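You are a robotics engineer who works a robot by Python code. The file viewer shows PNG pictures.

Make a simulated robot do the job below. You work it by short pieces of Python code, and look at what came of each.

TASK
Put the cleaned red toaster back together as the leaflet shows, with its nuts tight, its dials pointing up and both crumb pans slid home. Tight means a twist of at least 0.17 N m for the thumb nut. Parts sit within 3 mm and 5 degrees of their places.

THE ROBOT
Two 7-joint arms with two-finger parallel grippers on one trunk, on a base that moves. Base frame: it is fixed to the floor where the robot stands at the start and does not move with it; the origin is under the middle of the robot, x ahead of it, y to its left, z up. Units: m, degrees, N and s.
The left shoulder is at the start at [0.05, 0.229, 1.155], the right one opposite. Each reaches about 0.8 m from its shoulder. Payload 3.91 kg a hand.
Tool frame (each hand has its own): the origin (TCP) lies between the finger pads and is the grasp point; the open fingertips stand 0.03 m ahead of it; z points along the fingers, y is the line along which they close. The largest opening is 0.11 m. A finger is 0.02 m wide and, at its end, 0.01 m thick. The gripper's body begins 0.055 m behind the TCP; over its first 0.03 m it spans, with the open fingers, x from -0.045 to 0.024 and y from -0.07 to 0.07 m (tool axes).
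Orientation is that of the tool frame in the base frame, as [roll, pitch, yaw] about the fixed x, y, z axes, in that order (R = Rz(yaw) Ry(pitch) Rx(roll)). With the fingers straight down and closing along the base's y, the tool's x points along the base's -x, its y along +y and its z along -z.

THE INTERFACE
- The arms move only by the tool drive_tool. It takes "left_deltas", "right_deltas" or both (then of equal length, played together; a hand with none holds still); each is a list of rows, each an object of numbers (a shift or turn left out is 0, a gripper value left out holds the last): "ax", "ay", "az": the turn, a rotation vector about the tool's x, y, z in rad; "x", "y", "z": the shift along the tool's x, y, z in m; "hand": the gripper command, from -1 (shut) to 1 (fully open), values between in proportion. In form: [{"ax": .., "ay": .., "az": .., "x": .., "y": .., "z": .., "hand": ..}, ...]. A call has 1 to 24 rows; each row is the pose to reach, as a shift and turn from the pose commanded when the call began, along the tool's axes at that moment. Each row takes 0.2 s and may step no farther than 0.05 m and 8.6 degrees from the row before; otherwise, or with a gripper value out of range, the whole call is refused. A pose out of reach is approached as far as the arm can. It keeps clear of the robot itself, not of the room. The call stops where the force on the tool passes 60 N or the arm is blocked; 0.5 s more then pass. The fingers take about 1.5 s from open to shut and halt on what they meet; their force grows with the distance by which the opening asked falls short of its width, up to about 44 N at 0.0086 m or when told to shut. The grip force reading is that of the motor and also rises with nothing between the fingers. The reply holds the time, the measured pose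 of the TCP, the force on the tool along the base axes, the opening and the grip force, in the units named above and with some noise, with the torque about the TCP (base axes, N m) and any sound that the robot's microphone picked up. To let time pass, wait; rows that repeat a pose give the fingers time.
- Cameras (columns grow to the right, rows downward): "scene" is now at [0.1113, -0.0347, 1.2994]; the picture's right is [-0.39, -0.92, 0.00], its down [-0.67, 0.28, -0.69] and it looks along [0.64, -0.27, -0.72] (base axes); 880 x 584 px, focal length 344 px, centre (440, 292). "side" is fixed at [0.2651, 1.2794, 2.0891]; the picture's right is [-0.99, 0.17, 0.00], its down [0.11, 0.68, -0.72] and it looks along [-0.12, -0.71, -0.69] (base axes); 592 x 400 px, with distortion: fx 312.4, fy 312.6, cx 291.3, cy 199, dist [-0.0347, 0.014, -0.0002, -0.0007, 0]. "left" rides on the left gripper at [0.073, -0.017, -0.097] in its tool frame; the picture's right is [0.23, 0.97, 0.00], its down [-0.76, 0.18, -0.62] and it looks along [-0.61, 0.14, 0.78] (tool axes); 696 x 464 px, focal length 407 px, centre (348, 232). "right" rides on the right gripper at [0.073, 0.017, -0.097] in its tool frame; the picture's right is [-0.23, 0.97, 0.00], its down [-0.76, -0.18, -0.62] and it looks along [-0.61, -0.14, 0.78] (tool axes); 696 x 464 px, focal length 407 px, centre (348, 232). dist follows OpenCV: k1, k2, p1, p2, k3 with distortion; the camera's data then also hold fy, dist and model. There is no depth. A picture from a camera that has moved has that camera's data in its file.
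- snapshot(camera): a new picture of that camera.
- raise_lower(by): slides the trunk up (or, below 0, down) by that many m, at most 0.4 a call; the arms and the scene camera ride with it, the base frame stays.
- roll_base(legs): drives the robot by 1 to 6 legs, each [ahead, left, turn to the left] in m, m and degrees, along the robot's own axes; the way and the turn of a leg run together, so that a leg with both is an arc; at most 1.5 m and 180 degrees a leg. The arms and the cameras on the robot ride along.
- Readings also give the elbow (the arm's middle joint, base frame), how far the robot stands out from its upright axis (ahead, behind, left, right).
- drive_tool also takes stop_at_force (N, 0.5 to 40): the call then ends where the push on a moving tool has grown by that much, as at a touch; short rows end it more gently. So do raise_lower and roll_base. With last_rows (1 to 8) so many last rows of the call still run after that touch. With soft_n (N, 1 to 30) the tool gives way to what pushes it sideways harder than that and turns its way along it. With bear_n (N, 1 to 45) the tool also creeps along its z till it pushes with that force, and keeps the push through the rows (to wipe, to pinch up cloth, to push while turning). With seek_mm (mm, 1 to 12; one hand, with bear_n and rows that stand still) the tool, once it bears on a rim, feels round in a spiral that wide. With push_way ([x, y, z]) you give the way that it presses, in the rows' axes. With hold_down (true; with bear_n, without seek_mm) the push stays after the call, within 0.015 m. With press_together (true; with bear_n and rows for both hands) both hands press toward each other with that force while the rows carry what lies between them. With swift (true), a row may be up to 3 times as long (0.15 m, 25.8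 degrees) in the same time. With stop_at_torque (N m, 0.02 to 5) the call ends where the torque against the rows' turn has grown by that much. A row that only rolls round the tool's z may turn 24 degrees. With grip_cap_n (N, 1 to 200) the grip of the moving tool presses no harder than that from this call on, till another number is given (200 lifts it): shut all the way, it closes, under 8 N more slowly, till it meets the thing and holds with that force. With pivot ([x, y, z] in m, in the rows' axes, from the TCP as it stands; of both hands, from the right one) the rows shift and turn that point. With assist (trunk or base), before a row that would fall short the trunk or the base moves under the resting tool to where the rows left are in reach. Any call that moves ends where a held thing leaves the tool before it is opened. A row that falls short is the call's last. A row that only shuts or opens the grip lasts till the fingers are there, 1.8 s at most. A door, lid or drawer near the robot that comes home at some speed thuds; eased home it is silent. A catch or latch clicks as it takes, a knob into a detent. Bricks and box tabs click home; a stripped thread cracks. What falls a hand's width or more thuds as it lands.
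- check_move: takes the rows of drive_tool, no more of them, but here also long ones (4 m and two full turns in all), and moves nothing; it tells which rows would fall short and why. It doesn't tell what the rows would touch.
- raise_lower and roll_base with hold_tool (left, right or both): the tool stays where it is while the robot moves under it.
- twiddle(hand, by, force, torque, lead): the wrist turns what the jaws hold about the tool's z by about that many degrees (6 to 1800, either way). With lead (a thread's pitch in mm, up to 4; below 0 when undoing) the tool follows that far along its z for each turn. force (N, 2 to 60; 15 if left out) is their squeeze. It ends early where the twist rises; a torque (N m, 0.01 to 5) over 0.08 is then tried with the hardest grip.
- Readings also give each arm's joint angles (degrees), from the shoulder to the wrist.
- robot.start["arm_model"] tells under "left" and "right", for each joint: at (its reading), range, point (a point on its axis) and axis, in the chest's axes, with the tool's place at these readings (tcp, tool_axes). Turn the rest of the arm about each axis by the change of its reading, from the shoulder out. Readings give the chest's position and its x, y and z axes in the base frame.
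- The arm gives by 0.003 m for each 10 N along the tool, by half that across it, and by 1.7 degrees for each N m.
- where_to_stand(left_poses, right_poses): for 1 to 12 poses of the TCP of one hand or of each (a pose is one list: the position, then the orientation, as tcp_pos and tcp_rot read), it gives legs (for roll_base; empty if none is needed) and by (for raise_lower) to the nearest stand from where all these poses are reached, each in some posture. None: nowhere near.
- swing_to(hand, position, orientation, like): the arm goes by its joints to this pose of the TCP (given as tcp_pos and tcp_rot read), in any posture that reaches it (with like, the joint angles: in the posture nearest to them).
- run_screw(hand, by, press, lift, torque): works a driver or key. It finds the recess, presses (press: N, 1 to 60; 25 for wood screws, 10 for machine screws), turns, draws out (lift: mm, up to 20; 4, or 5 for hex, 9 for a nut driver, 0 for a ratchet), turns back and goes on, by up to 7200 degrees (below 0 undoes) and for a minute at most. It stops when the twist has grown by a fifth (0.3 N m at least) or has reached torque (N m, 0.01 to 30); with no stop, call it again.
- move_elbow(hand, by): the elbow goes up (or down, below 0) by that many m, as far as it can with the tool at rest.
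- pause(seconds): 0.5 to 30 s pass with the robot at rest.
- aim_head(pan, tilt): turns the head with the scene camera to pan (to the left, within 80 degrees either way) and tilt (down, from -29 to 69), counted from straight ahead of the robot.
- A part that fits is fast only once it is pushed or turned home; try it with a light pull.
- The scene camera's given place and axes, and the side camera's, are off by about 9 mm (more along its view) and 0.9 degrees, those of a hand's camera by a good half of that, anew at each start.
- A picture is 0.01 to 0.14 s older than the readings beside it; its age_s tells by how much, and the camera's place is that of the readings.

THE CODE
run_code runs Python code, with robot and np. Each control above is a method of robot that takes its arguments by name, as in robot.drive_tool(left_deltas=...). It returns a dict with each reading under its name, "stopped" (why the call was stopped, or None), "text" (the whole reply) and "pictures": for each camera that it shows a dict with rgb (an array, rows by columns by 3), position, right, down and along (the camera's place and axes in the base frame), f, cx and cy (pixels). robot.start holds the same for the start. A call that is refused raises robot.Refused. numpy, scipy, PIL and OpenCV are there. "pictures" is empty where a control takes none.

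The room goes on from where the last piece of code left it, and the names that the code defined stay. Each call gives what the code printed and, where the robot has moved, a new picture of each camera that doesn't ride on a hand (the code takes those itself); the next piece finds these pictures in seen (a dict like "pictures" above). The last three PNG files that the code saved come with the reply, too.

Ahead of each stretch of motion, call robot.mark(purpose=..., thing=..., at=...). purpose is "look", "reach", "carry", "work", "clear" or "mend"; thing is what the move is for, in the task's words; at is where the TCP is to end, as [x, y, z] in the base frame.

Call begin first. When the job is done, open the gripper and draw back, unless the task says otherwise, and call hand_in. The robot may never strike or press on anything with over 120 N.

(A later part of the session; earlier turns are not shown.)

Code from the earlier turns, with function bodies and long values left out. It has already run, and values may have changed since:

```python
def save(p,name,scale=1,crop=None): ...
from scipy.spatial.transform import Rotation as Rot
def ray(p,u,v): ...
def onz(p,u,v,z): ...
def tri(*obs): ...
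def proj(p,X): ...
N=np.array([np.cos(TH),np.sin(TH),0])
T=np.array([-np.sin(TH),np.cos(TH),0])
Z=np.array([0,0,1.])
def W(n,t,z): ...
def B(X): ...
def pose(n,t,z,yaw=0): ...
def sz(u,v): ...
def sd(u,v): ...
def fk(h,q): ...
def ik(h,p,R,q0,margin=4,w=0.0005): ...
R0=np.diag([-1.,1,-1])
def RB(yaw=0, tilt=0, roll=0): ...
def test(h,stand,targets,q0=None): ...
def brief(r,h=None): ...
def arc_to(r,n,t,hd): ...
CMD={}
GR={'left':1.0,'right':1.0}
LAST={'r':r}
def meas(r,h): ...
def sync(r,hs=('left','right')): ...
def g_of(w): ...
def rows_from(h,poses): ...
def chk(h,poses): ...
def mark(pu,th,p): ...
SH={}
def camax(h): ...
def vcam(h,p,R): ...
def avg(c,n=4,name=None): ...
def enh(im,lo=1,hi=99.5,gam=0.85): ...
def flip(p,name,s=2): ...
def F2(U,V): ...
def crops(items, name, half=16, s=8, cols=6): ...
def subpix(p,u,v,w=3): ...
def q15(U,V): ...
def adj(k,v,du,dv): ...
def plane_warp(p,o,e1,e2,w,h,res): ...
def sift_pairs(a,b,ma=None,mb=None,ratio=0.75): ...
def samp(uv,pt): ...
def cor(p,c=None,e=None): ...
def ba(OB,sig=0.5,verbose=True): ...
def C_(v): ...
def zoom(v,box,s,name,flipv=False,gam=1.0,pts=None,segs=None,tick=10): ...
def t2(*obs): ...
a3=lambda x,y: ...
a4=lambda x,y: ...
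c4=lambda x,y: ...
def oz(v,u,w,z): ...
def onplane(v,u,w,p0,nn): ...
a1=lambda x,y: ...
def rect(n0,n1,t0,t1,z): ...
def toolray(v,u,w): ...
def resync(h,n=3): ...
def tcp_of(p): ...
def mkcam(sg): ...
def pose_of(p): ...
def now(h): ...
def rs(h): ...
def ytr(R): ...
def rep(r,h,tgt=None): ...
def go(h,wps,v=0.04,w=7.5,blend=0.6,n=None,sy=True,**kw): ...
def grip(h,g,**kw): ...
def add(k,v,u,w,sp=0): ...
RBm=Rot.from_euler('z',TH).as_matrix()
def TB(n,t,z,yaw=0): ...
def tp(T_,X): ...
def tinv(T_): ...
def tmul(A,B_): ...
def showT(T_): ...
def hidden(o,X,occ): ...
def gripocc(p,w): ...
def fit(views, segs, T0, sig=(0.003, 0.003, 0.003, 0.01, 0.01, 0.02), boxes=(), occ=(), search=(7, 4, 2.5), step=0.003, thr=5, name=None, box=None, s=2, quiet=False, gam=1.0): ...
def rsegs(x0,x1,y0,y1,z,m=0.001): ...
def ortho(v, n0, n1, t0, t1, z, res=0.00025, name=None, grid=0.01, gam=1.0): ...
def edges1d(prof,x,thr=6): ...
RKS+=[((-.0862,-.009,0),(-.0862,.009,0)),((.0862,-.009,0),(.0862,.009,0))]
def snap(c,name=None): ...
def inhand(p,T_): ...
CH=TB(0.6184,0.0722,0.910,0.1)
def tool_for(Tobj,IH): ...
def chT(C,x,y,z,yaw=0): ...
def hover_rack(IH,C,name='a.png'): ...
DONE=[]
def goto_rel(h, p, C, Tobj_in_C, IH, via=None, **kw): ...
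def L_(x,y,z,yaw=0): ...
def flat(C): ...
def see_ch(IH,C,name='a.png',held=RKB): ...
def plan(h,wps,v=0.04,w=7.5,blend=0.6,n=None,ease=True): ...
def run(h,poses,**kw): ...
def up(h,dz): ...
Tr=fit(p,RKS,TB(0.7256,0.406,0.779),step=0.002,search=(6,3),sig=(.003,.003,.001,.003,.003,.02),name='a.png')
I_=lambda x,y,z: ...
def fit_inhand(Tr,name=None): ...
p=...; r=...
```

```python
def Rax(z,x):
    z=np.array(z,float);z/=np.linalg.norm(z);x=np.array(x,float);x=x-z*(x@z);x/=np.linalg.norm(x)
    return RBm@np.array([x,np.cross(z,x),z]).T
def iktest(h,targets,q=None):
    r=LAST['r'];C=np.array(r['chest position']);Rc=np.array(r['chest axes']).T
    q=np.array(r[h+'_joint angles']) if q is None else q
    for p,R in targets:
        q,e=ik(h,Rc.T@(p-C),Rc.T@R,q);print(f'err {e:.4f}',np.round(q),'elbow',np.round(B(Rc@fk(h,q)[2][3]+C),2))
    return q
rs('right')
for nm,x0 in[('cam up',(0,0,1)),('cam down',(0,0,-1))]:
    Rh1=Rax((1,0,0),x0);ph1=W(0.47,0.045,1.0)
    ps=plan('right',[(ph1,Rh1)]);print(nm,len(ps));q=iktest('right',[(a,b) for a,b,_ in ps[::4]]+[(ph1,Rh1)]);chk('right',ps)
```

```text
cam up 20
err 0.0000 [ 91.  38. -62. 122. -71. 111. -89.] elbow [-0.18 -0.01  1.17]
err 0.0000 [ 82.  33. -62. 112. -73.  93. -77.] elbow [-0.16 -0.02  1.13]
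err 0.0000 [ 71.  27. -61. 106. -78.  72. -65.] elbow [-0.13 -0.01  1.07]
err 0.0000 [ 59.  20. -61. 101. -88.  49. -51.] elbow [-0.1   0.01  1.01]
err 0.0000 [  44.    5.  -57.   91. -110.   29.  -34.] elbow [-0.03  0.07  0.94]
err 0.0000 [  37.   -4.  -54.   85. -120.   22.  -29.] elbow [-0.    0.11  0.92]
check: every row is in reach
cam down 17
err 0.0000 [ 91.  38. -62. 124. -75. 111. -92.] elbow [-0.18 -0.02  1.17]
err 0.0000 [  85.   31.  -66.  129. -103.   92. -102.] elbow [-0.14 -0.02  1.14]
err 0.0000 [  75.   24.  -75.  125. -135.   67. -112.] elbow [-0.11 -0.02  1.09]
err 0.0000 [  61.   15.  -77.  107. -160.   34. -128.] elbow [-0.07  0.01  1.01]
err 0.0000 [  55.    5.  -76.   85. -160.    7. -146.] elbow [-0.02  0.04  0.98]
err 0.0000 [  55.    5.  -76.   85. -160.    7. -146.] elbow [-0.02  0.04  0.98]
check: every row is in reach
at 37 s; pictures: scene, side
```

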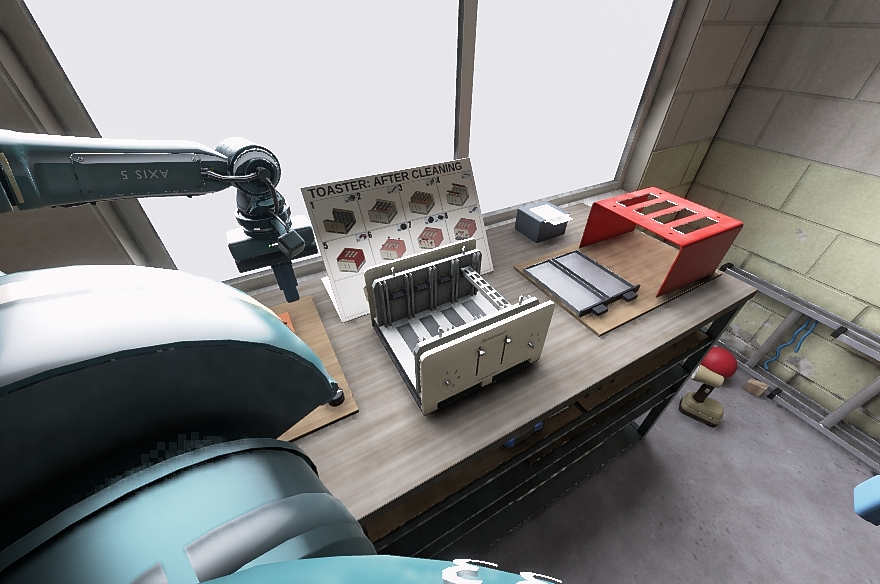

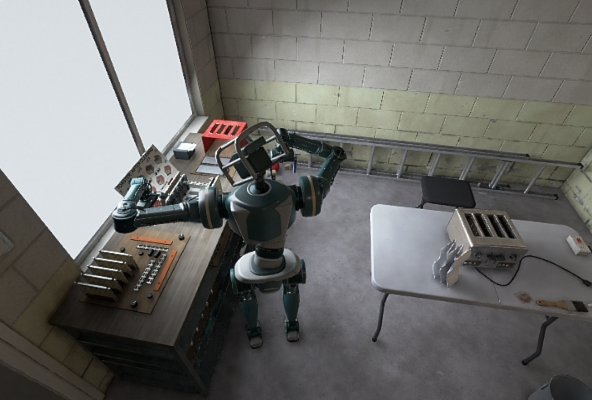

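```python
RKF=[((a[0],a[1],-.009),(b[0],b[1],-.009)) for a,b in RKS]
RKFB=[((-.087,.0098,-.01),(.087,.011,0)),((-.087,-.011,-.01),(.087,-.0098,0))]
Tf=fit('m1',RKF,TB(0.721,0.4183,0.779,0.7),boxes=RKFB,step=0.002,search=(4,3),sig=(.003,.003,.001,.003,.003,.02))
mark('mend','bread rack 2, fallen upside down',W(0.742,0.4185,0.80))
r=go('left',[(W(0.738,0.41,0.89),RB(0.7),g_of(0.031)),(W(0.742,0.418,0.828),RB(0.7),g_of(0.031))],blend=0.8)
p=avg('left',2,'h');Tf=fit(p,RKF,Tf,boxes=RKFB,step=0.002,search=(6,3),sig=(.003,.003,.001,.003,.003,.02),name='a.png')
```

```text
fit [0.7203 0.4184 0.7797] rx,ry,yaw [ 0.01 -0.03  0.68] n 107 med px 0.12 sd [0.2  0.21 0.6 ]
left at [0.7397 0.4189 0.8294] yaw,tilt,roll [ 0.77 -0.12 -0.11] F [ 0.6 -0.3  0.2] M [ 0.01  0.05 -0.01] w 0.0308 gf 0.0 q [  54  110  -94   98  -81   50 -124] t 38.8 err [-2.3  0.9  1.4]
fit [0.7188 0.4189 0.7806] rx,ry,yaw [-0.   -0.04  0.81] n 111 med px 0.1 sd [0.15 0.06 0.38]
at 39 s; pictures: scene, side, a.png
```

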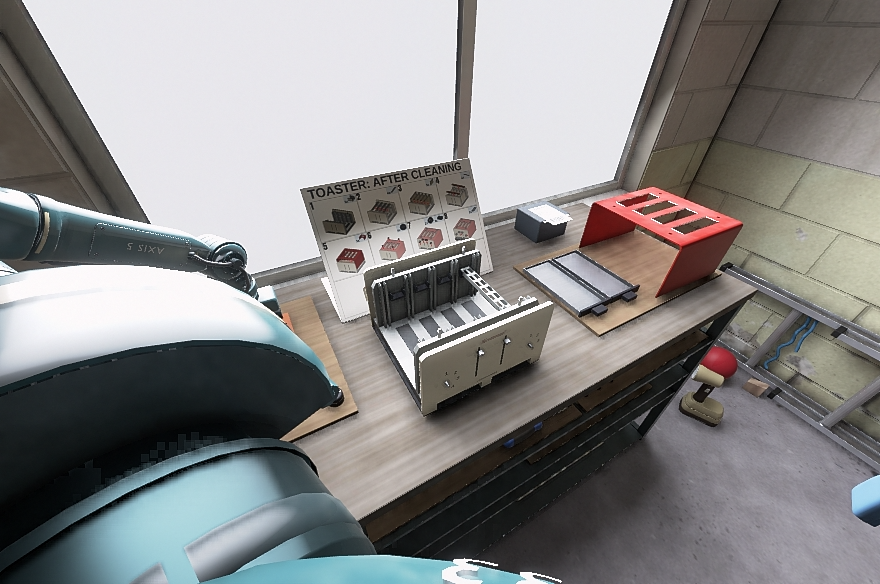

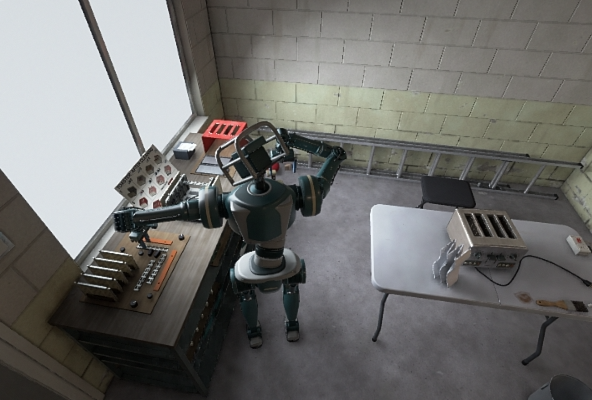

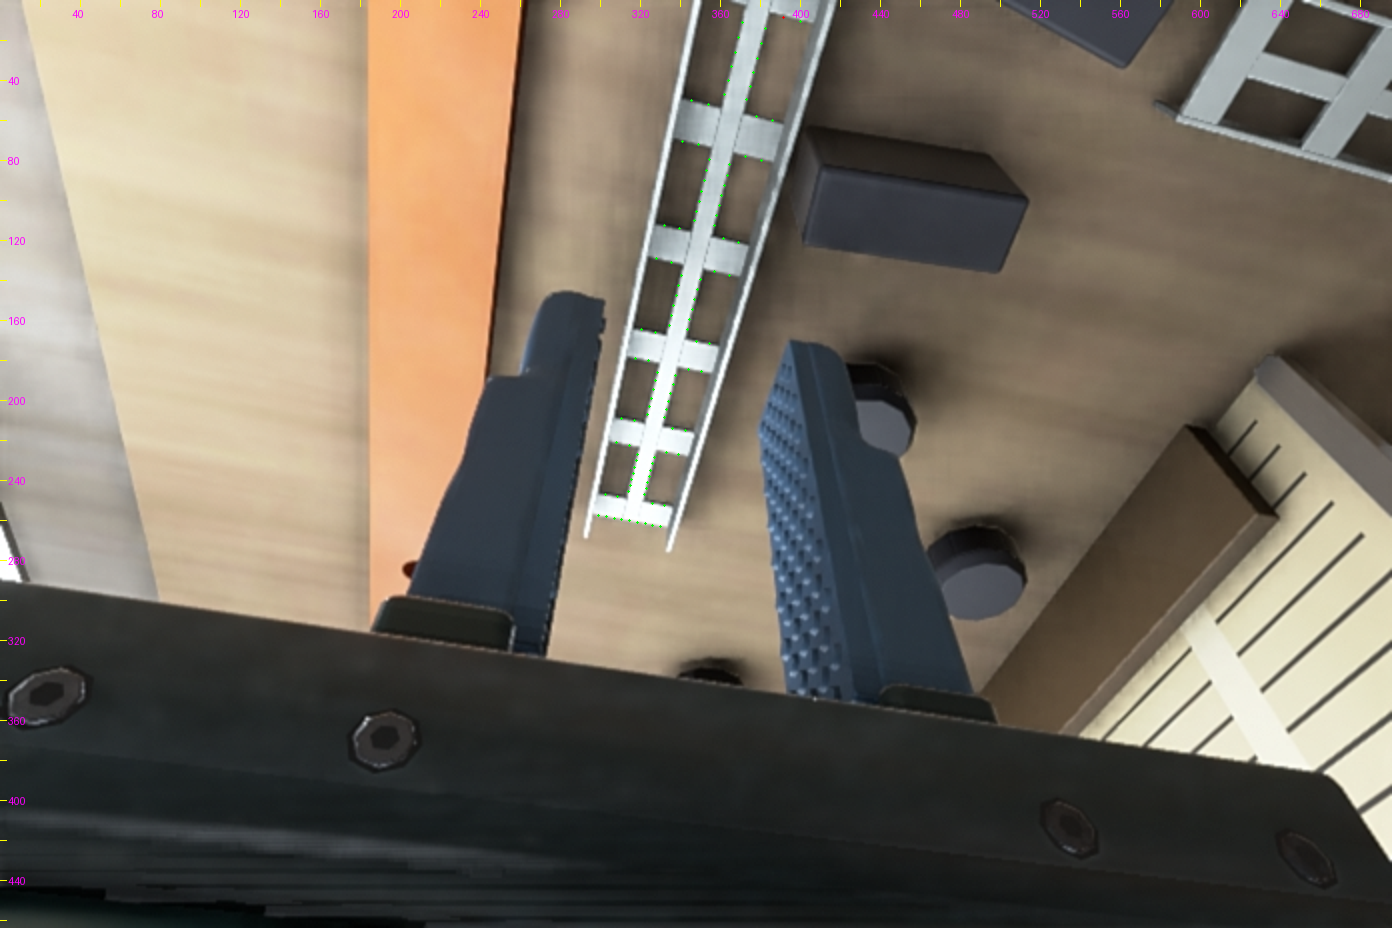

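```python
r=goto_rel('left',p,flat(Tf),L_(0,0,0),I_(0.019,0,0.016),v=0.005,stop_at_force=3)
r=grip('left',-1,grip_cap_n=20)
def fit_in(model,T0,boxes=(),name=None,sig=(.002,.003,.001,.01,.01,.02),h='left',search=(9,5,3)):
    p=avg(h,2,'g');T_=fit(p,model,T0,boxes=boxes,step=0.002,search=search,sig=sig,name=name)
    IH=inhand(p,T_);print('in hand',IH[1],np.round(np.degrees(Rot.from_matrix(R0.T@IH[0]).as_rotvec()),2));return IH
IH=fit_in(RKF,Tf,RKFB,'a.png')
r=go('left',[(up('left',0.015),None)],n=3)
pt,Rt=now('left');IH=fit_in(RKF,tmul((Rt,pt),IH),RKFB,'b.png')
```

```text
left at [0.7382 0.4197 0.7995] yaw,tilt,roll [ 0.78 -0.07 -0.06] F [-0.7 -0.1  0.8] M [-0.01 -0.04 -0.02] w 0.0308 gf 0.0 q [  52  106  -97   95  -81   46 -124] t 41.0 err [0.4 0.6 2.9]
  > stopped in row 7 (left hand): the force on the tool changed by as much as was asked; the commanded pose now lies on the row's line, as far along as the tool got
left at [0.7382 0.4197 0.7995] yaw,tilt,roll [ 0.79 -0.08 -0.05] F [-0.5 -0.4  1.1] M [-0.01  0.02  0.02] w 0.021 gf 20.7 q [  52  106  -97   95  -81   46 -124] t 42.1 
fit [0.7189 0.42   0.7806] rx,ry,yaw [-0.11 -0.    0.92] n 93 med px 0.15 sd [0.14 0.11 0.43]
in hand [0.0193 0.0005 0.0189] [-0.07 -0.08  0.13]
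left at [0.7395 0.4186 0.8152] yaw,tilt,roll [ 0.77 -0.05 -0.  ] F [-0.1 -0.1 -1.1] M [-0.02  0.    0.02] w 0.021 gf 21.5 q [  52  108  -95   97  -81   48 -124] t 43.1 err [ 1.3 -1.1  0.7]
fit [0.7201 0.4189 0.7964] rx,ry,yaw [-0.13 -0.1   0.86] n 93 med px 0.19 sd [0.13 0.11 0.41]
in hand [0.0193 0.0005 0.0188] [-0.13 -0.15  0.1 ]
at 43 s; pictures: scene, side, a.png, b.png
```

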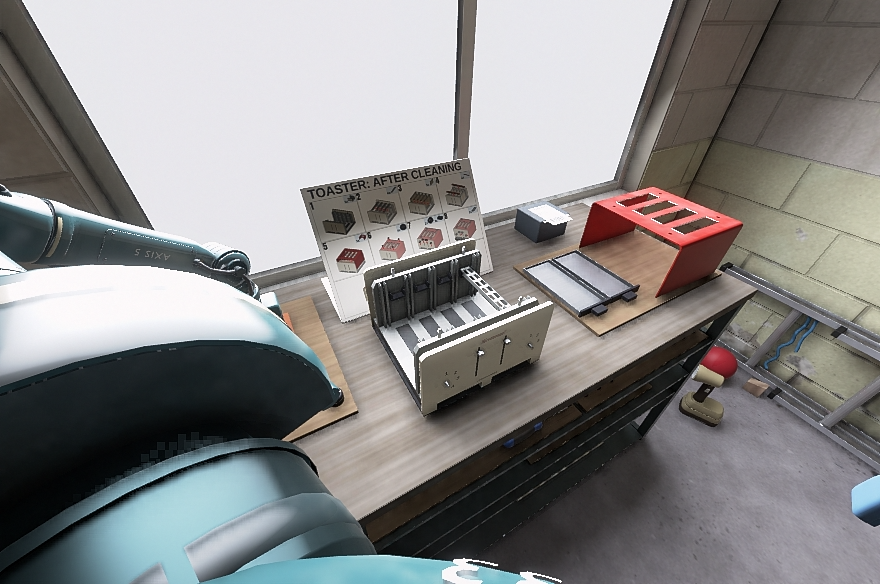

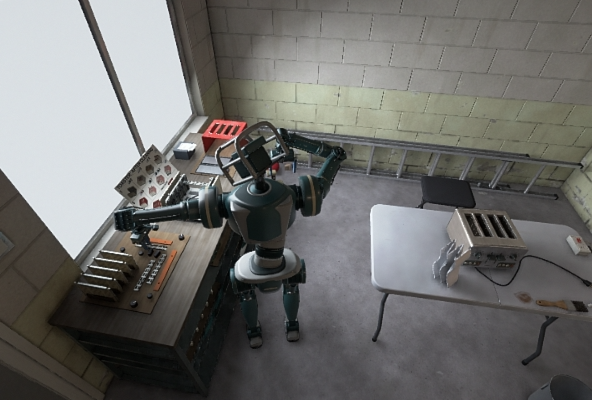

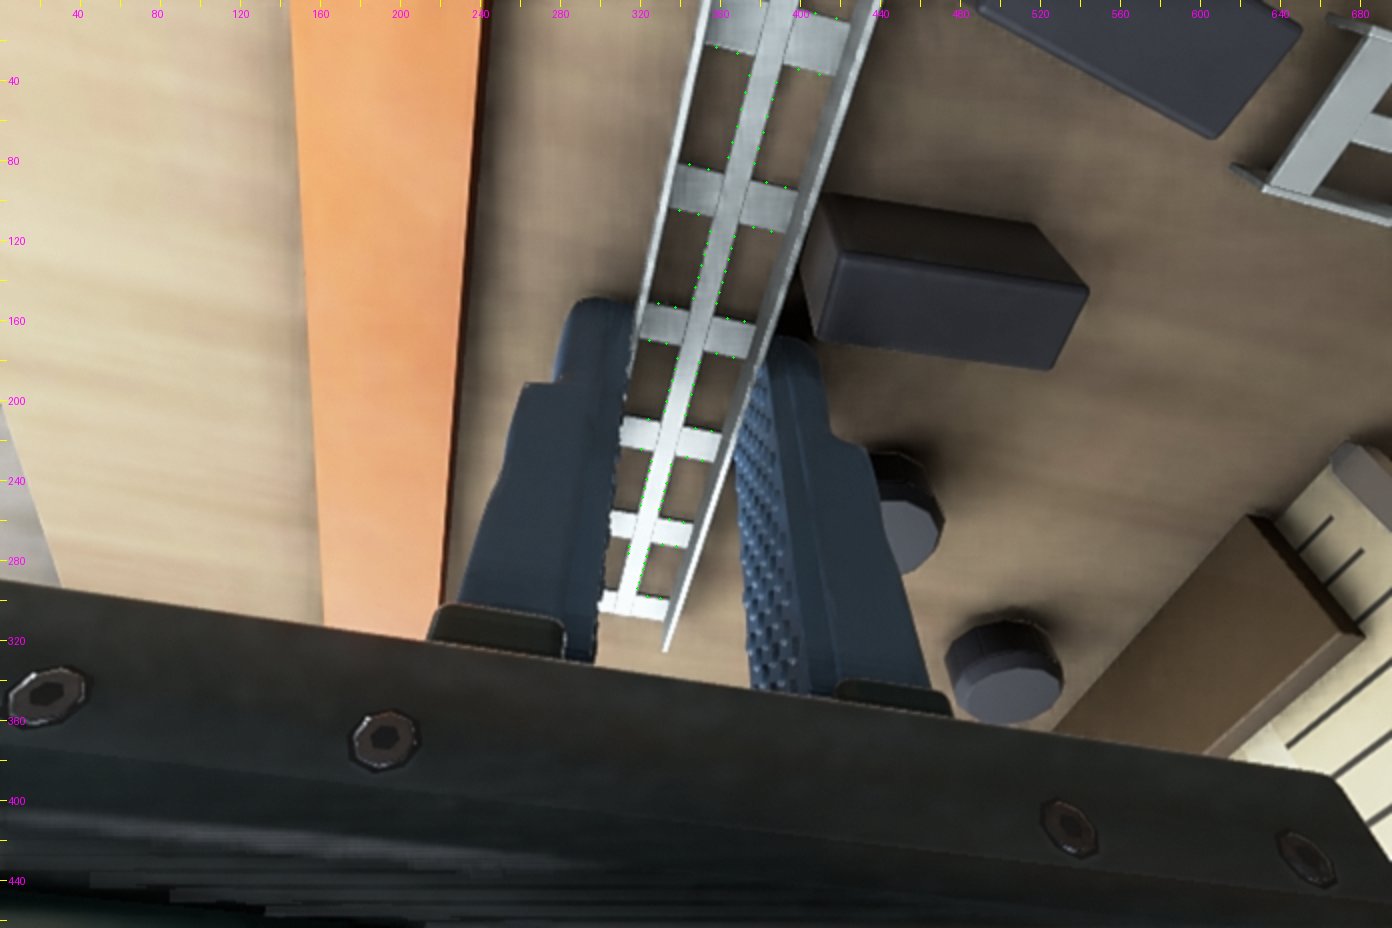

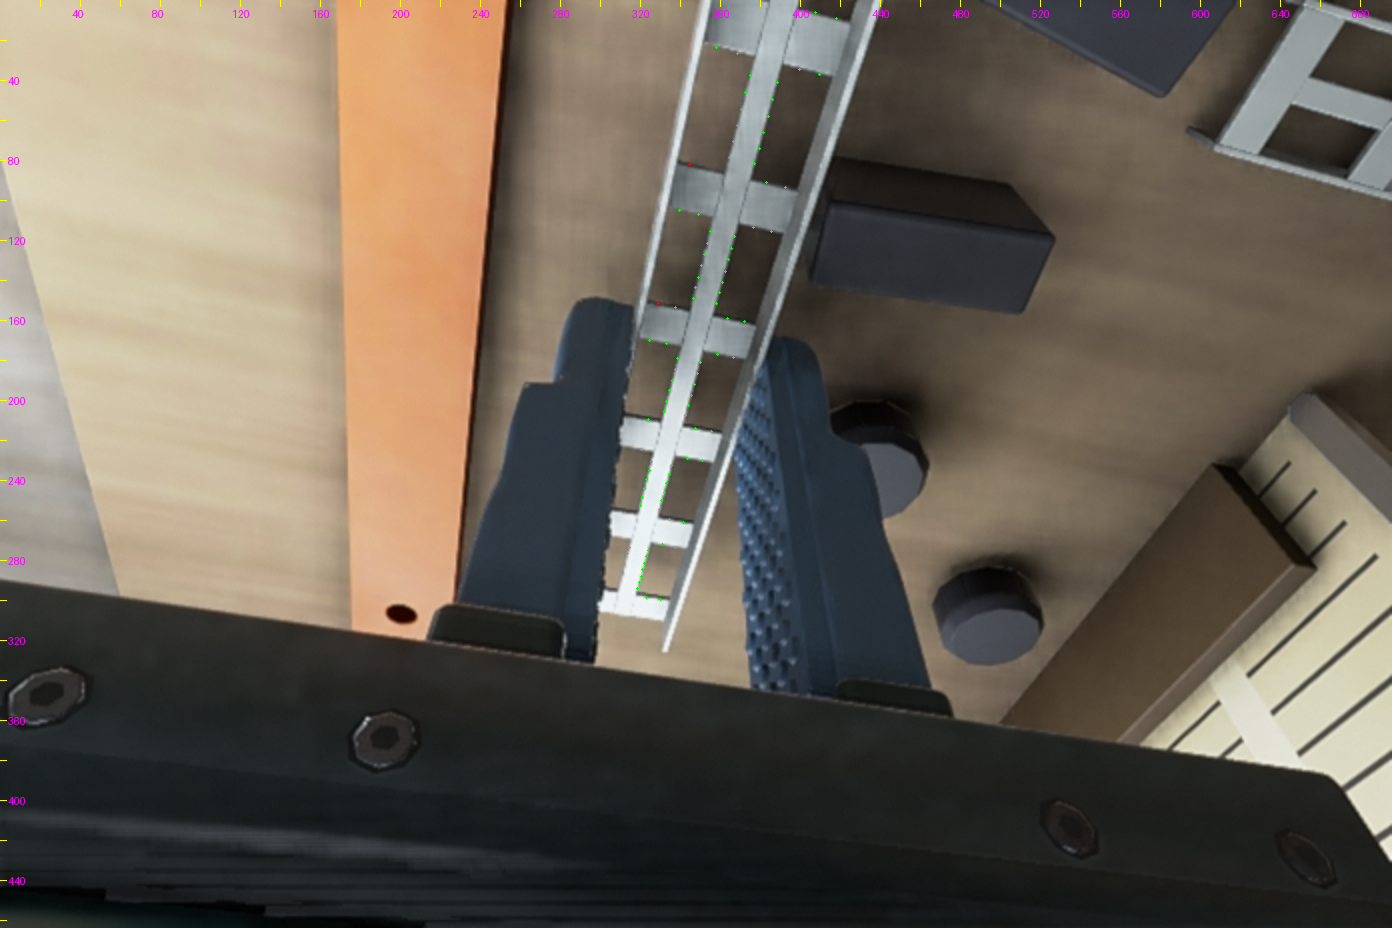

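```python
def go2(wl,wr,v=0.04,w=7.5,blend=0.6,sy=True,n=None,**kw):
    if sy: rs('left');rs('right')
    a=plan('left',wl,v,w,blend,n);b=plan('right',wr,v,w,blend,n);m=max(len(a),len(b))
    def stretch(h,wp,ps):
        if len(ps)==m: return ps
        f=(len(ps)-2)/(m-2) if len(ps)>3 else 1
        ps=plan(h,wp,v*f,w*f,blend) if f<1 else ps
        if len(ps)>m: ps=plan(h,wp,v,w,blend,n=m)
        return ps+[ps[-1]]*(m-len(ps))
    a=stretch('left',wl,a);b=stretch('right',wr,b)
    k=int(np.ceil(m/24));sz=int(np.ceil(m/k))
    for i in range(0,m,sz):
        r=robot.drive_tool(left_deltas=rows_from('left',a[i:i+sz]),right_deltas=rows_from('right',b[i:i+sz]),**kw);LAST['r']=r
        for h,ps in(('left',a),('right',b)):
            e=ps[i:i+sz][-1];CMD[h]=(e[0],e[1]);GR[h]=e[2]
        if r['stopped']: break
    for h,ps in(('left',a),('right',b)):
        p_=rep(r,h,ps[-1][0])
        if r['stopped']: CMD[h]=p_
    return r
Rup=Rax((1,0,0),(0,0,1))
pl,Rl=tool_for(TB(0.60,0.06,1.011),IH)
mark('mend','bread rack 2: hand it over to turn it',pl)
r=go2([(up('left',0.04),None),(W(0.69,0.33,1.0),Rl),(pl,Rl)],[(W(0.455,0.06,1.005),Rup,g_of(0.04))],v=0.035,blend=0.8)
pL=avg('left',2,'hl');pR=avg('right',2,'hr')
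Tk=tmul((pL['R'],pL['tcp']),IH);print(showT(Tk))
zoom(pR,(0,0,696,464),2,'a.png',segs=[(tp(Tk,a),tp(Tk,b)) for a,b in rsegs(-.0866,.0866,-.011,.011,0,0)+rsegs(-.0866,.0866,-.011,.011,-0.011,0)],tick=20)
```

```text
left at [0.6193 0.0595 1.0277] yaw,tilt,roll [-0.23 -0.02  0.32] F [-0.8  0.7 -0.1] M [0.03 0.   0.03] w 0.021 gf 21.0 q [ 80  58 -65  85 -97 107 -84] t 47.9 err [-0.1  0.1 -2.1]
right at [0.4539 0.0611 1.0036] yaw,tilt,roll [134.87 -89.89 -44.97] F [ 1.2 -0.5  0.5] M [-0.01 -0.    0.01] w 0.0404 gf 0.1 q [  39    1  -60   92 -132   19  -11] t 47.9 err [-1.1  1.1 -1.4]
[0.5999 0.0602 1.0089] rx,ry,yaw [ 0.19 -0.14 -0.13]
at 48 s; pictures: scene, side, a.png
```

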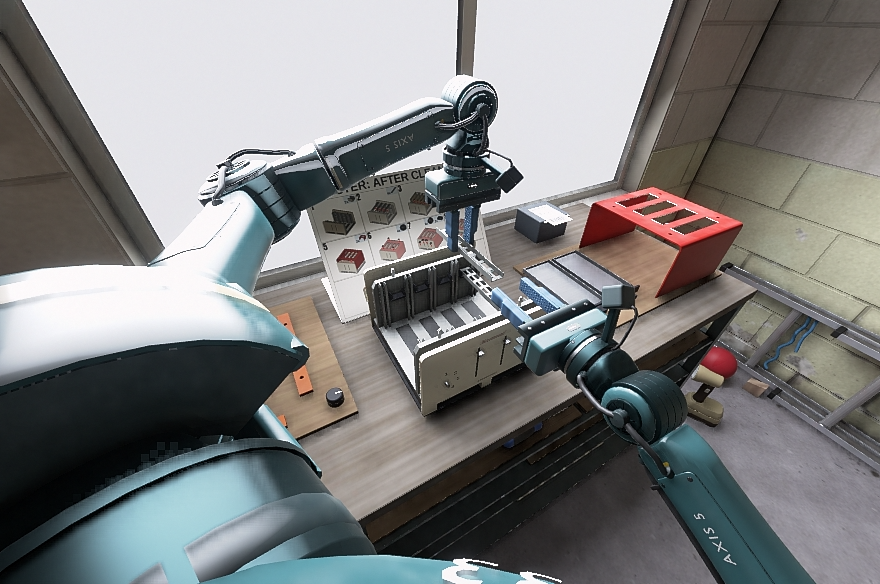

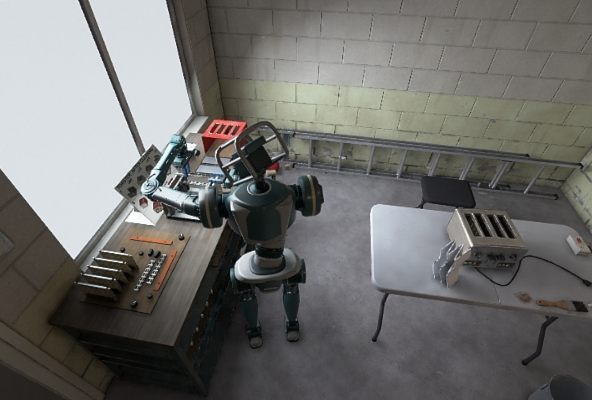

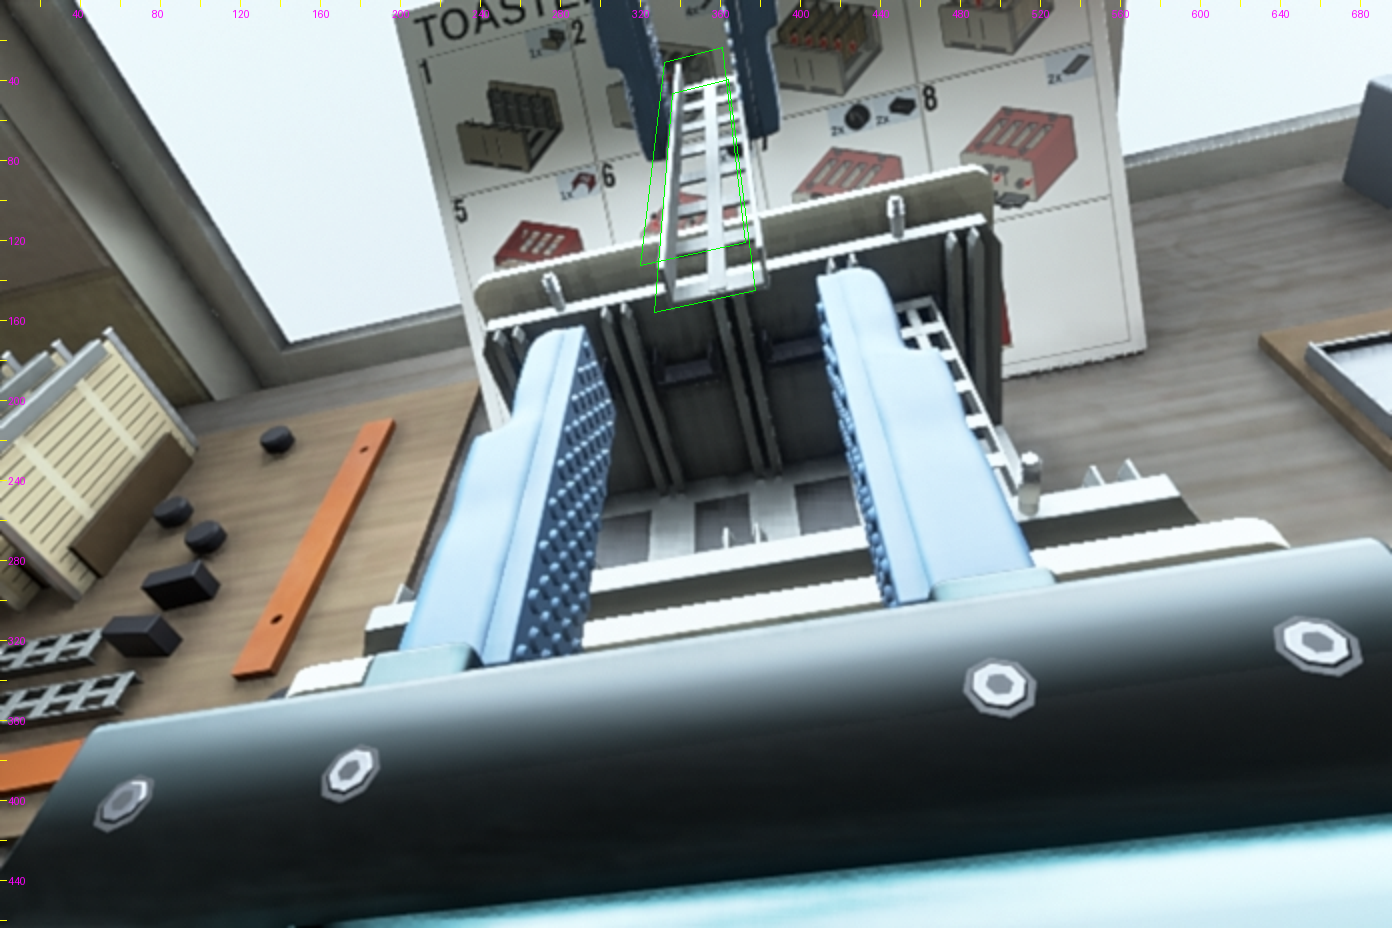

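```python
pe=tp(Tk,(-.0866+0.002,0,-.0055));print(B(pe))
mark('mend','bread rack 2: take its end and turn it over',pe)
r=go('right',[(pe,Rup,g_of(0.034))],v=0.02)
r=grip('right',-1,grip_cap_n=25);print(r['left_force'],r['left_grip_width'])
pR=avg('right',2,'hr2');zoom(pR,(0,0,696,464),1.5,'a.png',tick=20)
if 0.018<r['right_grip_width']<0.023:
    IR=tmul(tinv(now('right')[::-1]),Tk)
    r=grip('left',g_of(0.04))
    pl,Rl=now('left');r=go('left',[(pl+Z*0.035-N*0.04,Rl)],v=0.025)
    rs('right');p0,Ra=CMD['right']
    an=[8,28,50,72,94,116,138,158,173,180]
    r=run('right',[(p0,Ra@Rot.from_euler('z',a,degrees=True).as_matrix(),-1) for a in an])
    p=avg('left',2,'h')
    Tk2=tmul(tmul(now('right')[::-1],IR),(Rot.from_euler('x',180,degrees=True).as_matrix(),np.array([0,0,-0.011])));print(showT(Tk2))
    Tk2=fit(p,RKS,Tk2,step=0.002,search=(8,5,3),sig=(.003,.003,.003,.02,.02,.02),name='b.png')
```

```text
[0.5154 0.0604 1.0032]
right at [0.5141 0.0599 1.0042] yaw,tilt,roll [115.27 -89.82 -64.75] F [ 0.7 -0.4 -1. ] M [0.02 0.02 0.  ] w 0.0344 gf 0.0 q [  46   -8  -64   77 -127   14  -14] t 49.3 err [-1.3 -0.5  1. ]
right at [0.5146 0.0617 1.0046] yaw,tilt,roll [  47.43  -89.85 -132.51] F [-0.4 -2.6 -0.3] M [ 0.    0.   -0.03] w 0.0211 gf 25.4 q [  46   -8  -64   76 -127   14  -15] t 50.6 
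[1.5, 1.2, -0.3] 0.021
left at [0.6211 0.0593 1.0274] yaw,tilt,roll [0.02 0.06 0.47] F [-0.5 -0.2 -0.4] M [0.02 0.01 0.02] w 0.0398 gf 0.1 q [ 80  58 -65  85 -97 107 -84] t 51.1 
left at [0.5805 0.0586 1.0624] yaw,tilt,roll [-0.04  0.06  0.43] F [ 0.2  0.2 -0.3] M [ 0.   -0.04 -0.01] w 0.0398 gf 0.1 q [ 89  56 -72  90 -90 108 -76] t 52.5 err [-0.6 -0.8 -0. ]
right at [0.5164 0.0593 1.0027] yaw,tilt,roll [ 33.28  89.78 -33.09] F [-0.5  0.6  0.1] M [0.02 0.02 0.04] w 0.0211 gf 25.0 q [  34  -16  -48   76 -121   26  140] t 55.0 err [ 2.  -1.3 -1.8]
[0.6018 0.061  1.0093] rx,ry,yaw [-0.04  0.22  0.26]
fit [0.6007 0.0605 1.0072] rx,ry,yaw [0.12 0.36 0.66] n 124 med px 0.24 sd [0.3  0.08 0.56]
at 55 s; pictures: scene, side, a.png, b.png
```

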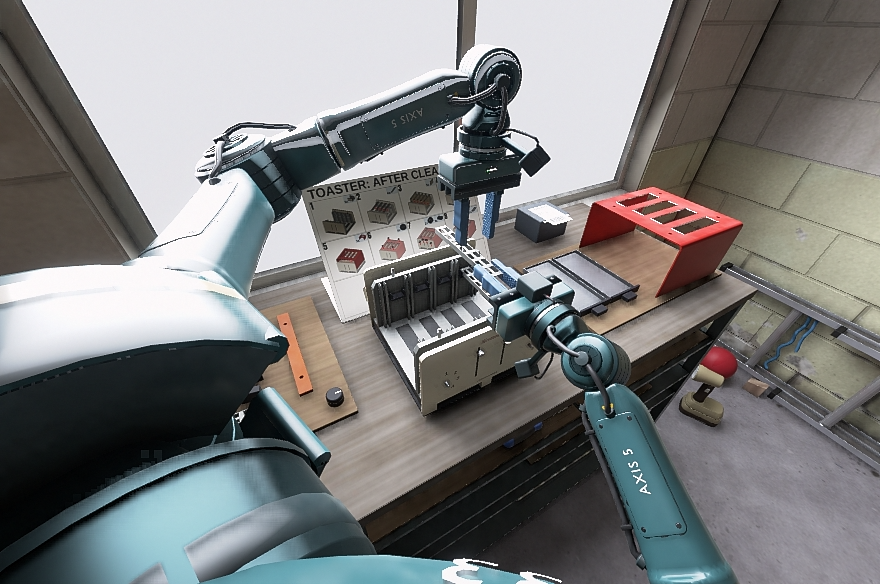

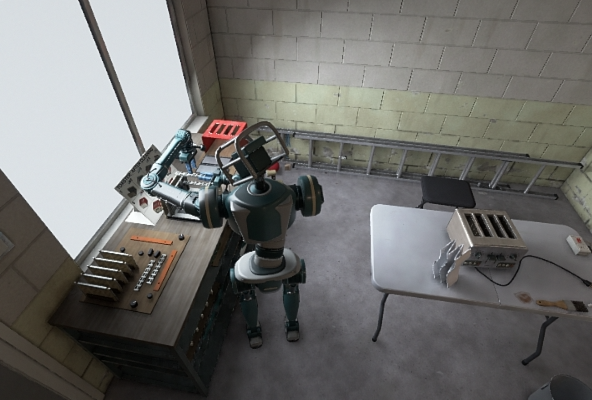

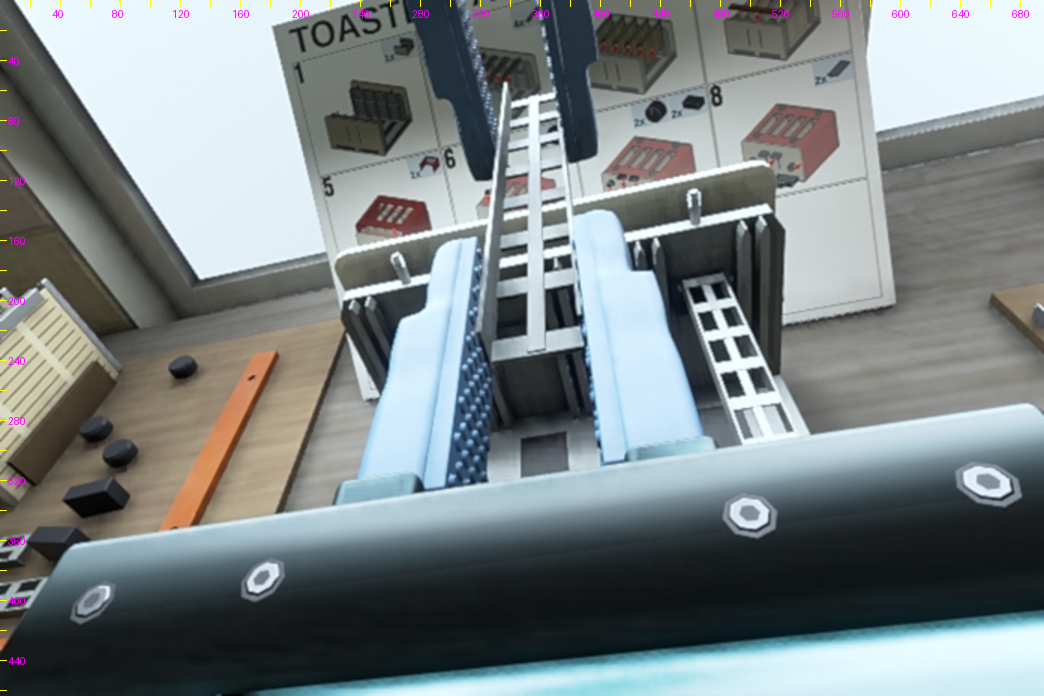

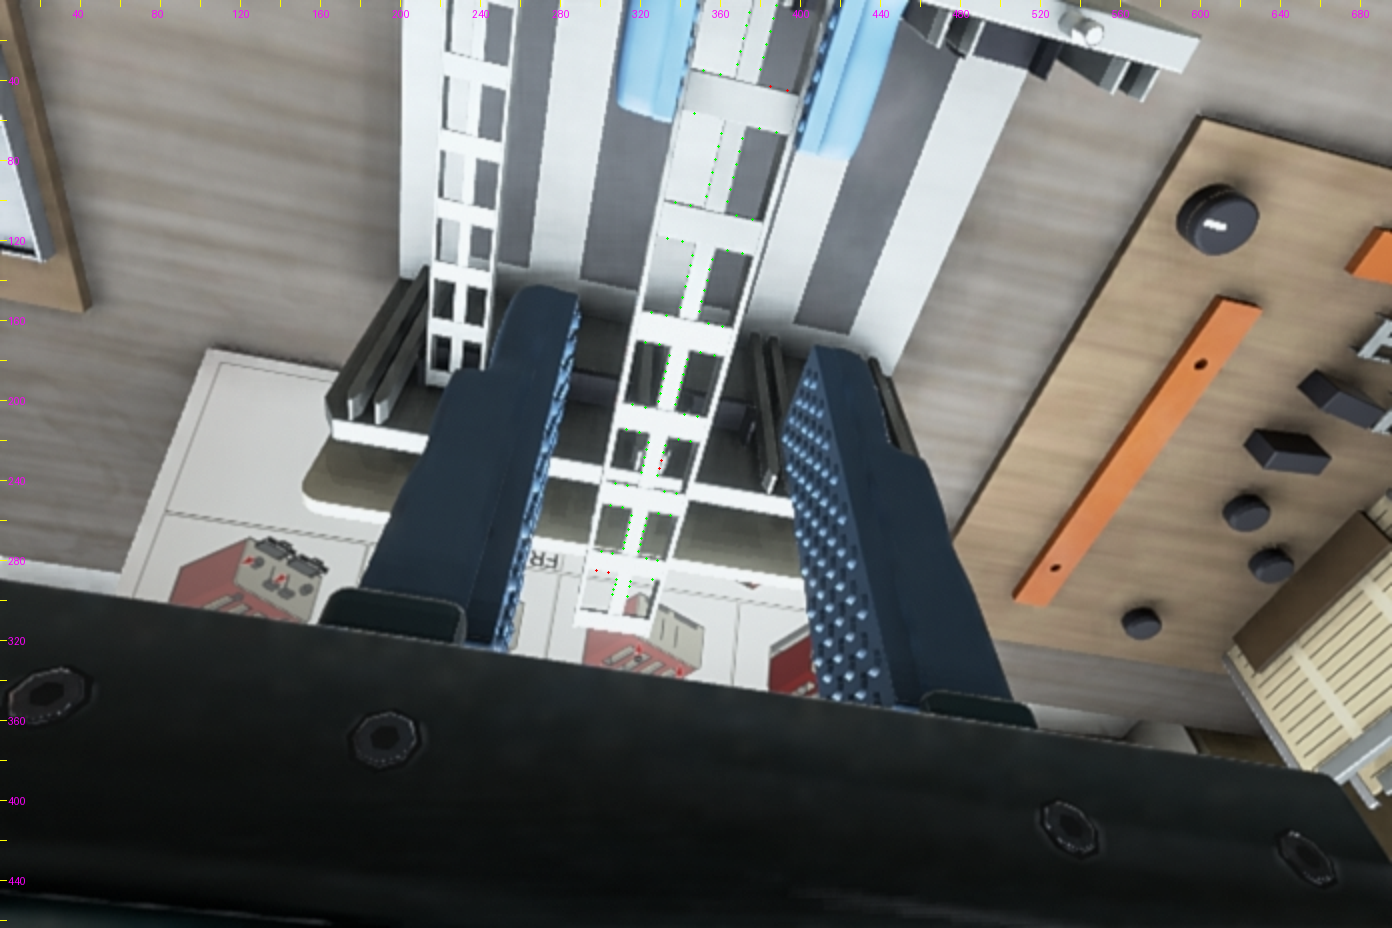

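```python
mark('mend','bread rack 2: take it back',tool_for(Tk2,I_(-0.029,0,0.013))[0])
r=goto_rel('left',p,Tk2,L_(0,0,0),I_(-0.029,0,0.013),v=0.015)
r=grip('left',-1,grip_cap_n=22)
if 0.018<r['left_grip_width']<0.023:
    r=grip('right',g_of(0.04))
    rs('right');p0,Ra=CMD['right']
    Rrest=Rot.from_euler('xyz',[180,0,89.7],degrees=True).as_matrix()
    Rmid=Rax((1,0,-0.5),(0,-1,0));Rmid2=Rax((0.8,0,-0.8),(0.5,0.3,0.5))
    ps=plan('right',[(p0-N*0.07,Ra),(W(0.33,0.0,1.06),Rmid)],w=8.2);print(len(ps));chk('right',ps)
    mark('clear','right hand',W(0.33,0.0,1.06))
    r=run('right',ps)
    pt,Rt=now('left');IH=fit_in(RKS,tmul((Rt,pt),I_(-0.029,0,0.013)),name='a.png',sig=(.003,.002,.002,.01,.01,.02))
```

```text
left at [0.5722 0.0597 1.0198] yaw,tilt,roll [ 0.43 -0.21 -0.01] F [ 0.1 -0.3 -0.6] M [-0.07  0.02 -0.03] w 0.0398 gf 0.0 q [ 84  58 -73  93 -92 102 -74] t 56.3 err [ 0.4 -0.4 -0.6]
left at [0.5724 0.0598 1.0198] yaw,tilt,roll [ 0.42 -0.22 -0.02] F [-0.2 -0.6  0.4] M [-0.03  0.02  0.02] w 0.0208 gf 21.9 q [ 84  58 -73  93 -92 102 -74] t 57.8 
right at [0.5153 0.0594 1.0028] yaw,tilt,roll [ 55.94  89.74 -55.61] F [-0.7 -0.2  0.1] M [ 0.01 -0.01  0.01] w 0.0401 gf 0.1 q [  34  -16  -48   76 -121   26  140] t 58.4 
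16
check: every row is in reach
right at [ 0.3306 -0.0002  1.0597] yaw,tilt,roll [ 89.67   0.1  -63.59] F [-0.3 -0.9 -0.7] M [0.01 0.04 0.  ] w 0.0401 gf 0.1 q [  59   22  -57  110 -116   53   94] t 61.8 err [ 0.6 -0.2 -0.3]
fit [0.6014 0.0604 1.0077] rx,ry,yaw [0.19 0.87 0.81] n 88 med px 0.32 sd [0.12 0.07 0.17]
in hand [-0.029   0.0003  0.0119] [0.21 0.63 0.39]
at 62 s; pictures: scene, side, a.png
```

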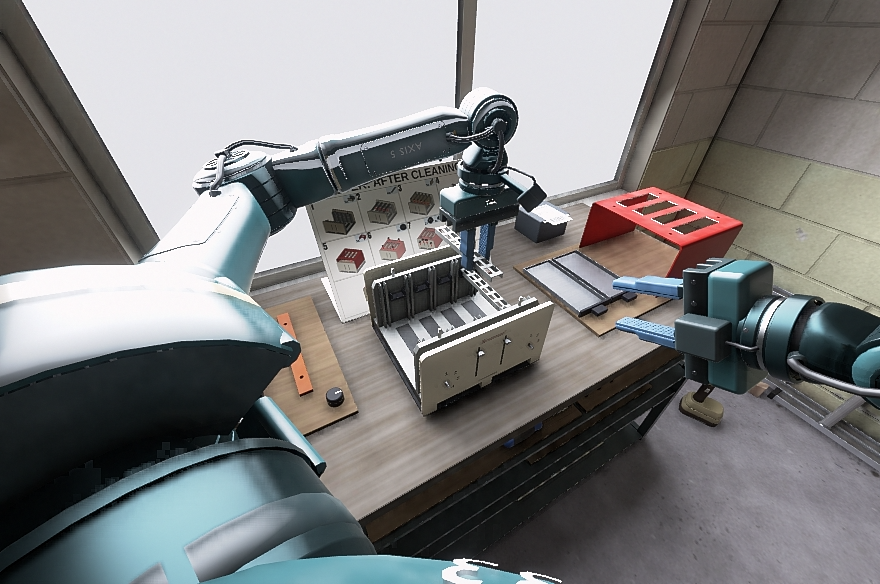

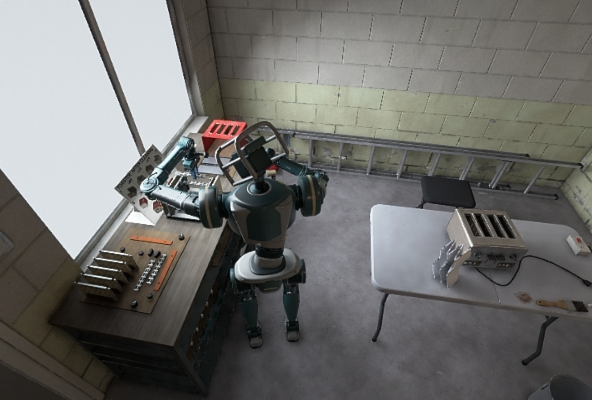

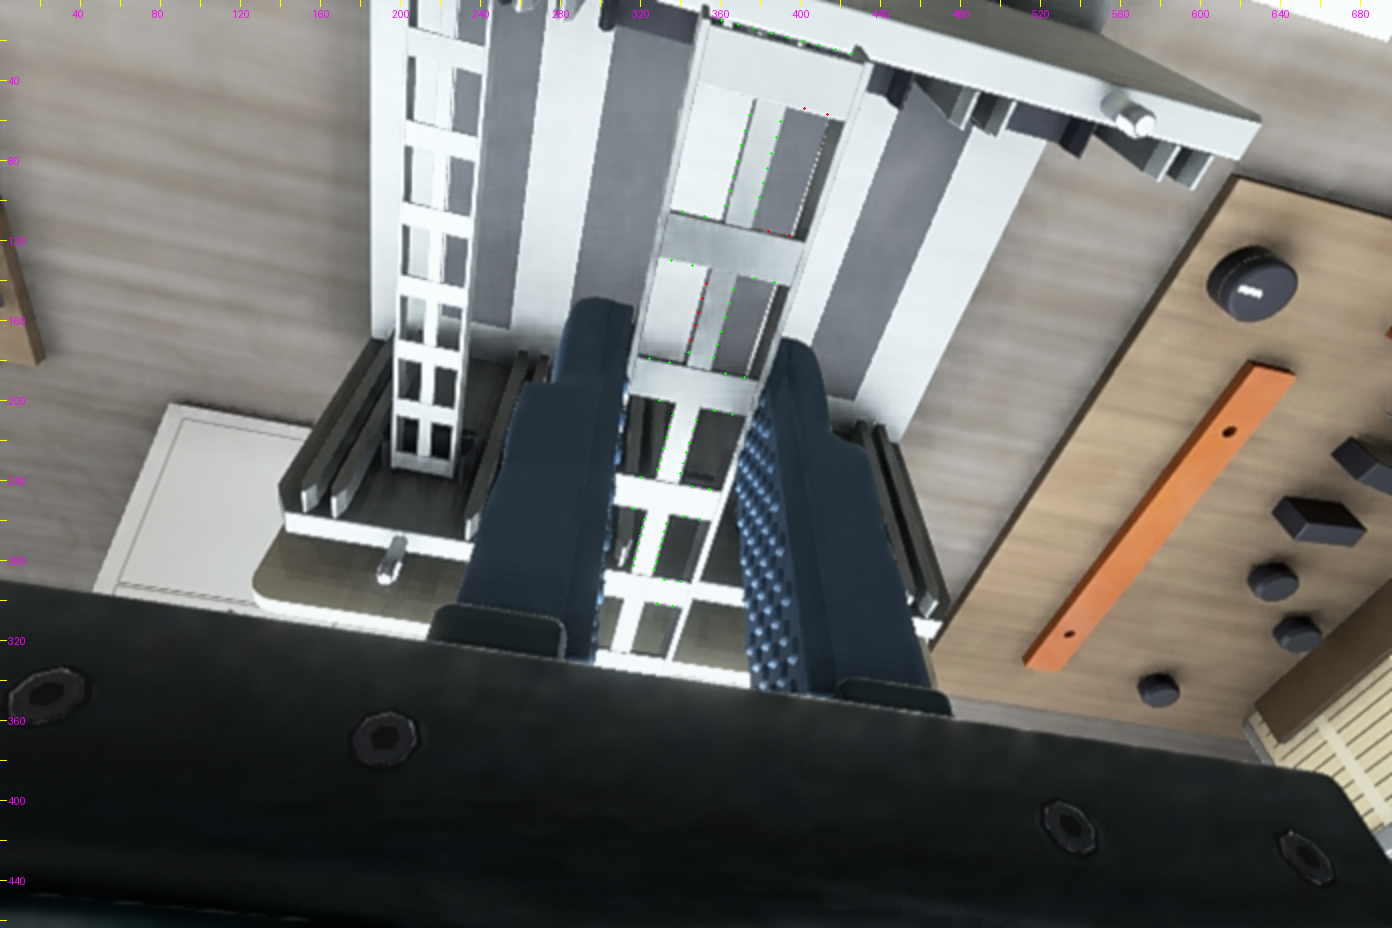

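```python
def tool_on_z(v,u,w,z):
    o,d=toolray(v,u,w);return o+d*(z-o[2])/d[2]
for z in(0.011,0.013): print(tool_on_z('g',434,31,z),tool_on_z('g',351.5,12,z))
IH=(R0@Rot.from_euler('xyz',[0,0.3,0.35],degrees=True).as_matrix(),np.array([-0.0292,0.0003,0.0125]))
p,C2=see_ch(IH,CH,None)
mark('carry','bread rack 2',tool_for(chT(CH,0,-.027,-0.029),IH)[0])
r=goto_rel('left',p,flat(C2),L_(0,-.027,0.015),IH,via=[L_(0,-.027,0.05)],v=0.025)
p,C2=see_ch(IH,C2)
```

```text
[0.0569 0.01   0.011 ] [ 0.0563 -0.0103  0.011 ]
[0.0566 0.0105 0.013 ] [ 0.0559 -0.0102  0.013 ]
fit [0.6187 0.0718 0.9097] rx,ry,yaw [-0.07 -0.01  0.06] n 180 med px 0.21 sd [0.08 0.21 0.19]
part in chassis [-0.017  -0.0116  0.0973] [0.05 0.55 0.72]
left at [0.5882 0.0433 0.9355] yaw,tilt,roll [-0.01  0.06 -0.09] F [-0.7  0.6  0. ] M [-0.01  0.01  0.  ] w 0.0208 gf 21.3 q [ 76  56 -76  88 -98  92 -79] t 63.3 err [-1.2 -1.4 -1.6]
fit [0.6184 0.0713 0.9081] rx,ry,yaw [-0.09 -0.11 -0.05] n 184 med px 0.19 sd [0.04 0.21 0.18]
part in chassis [-0.0009 -0.0277  0.0148] [0.   0.35 0.39]
at 63 s; pictures: scene, side, a.png
```

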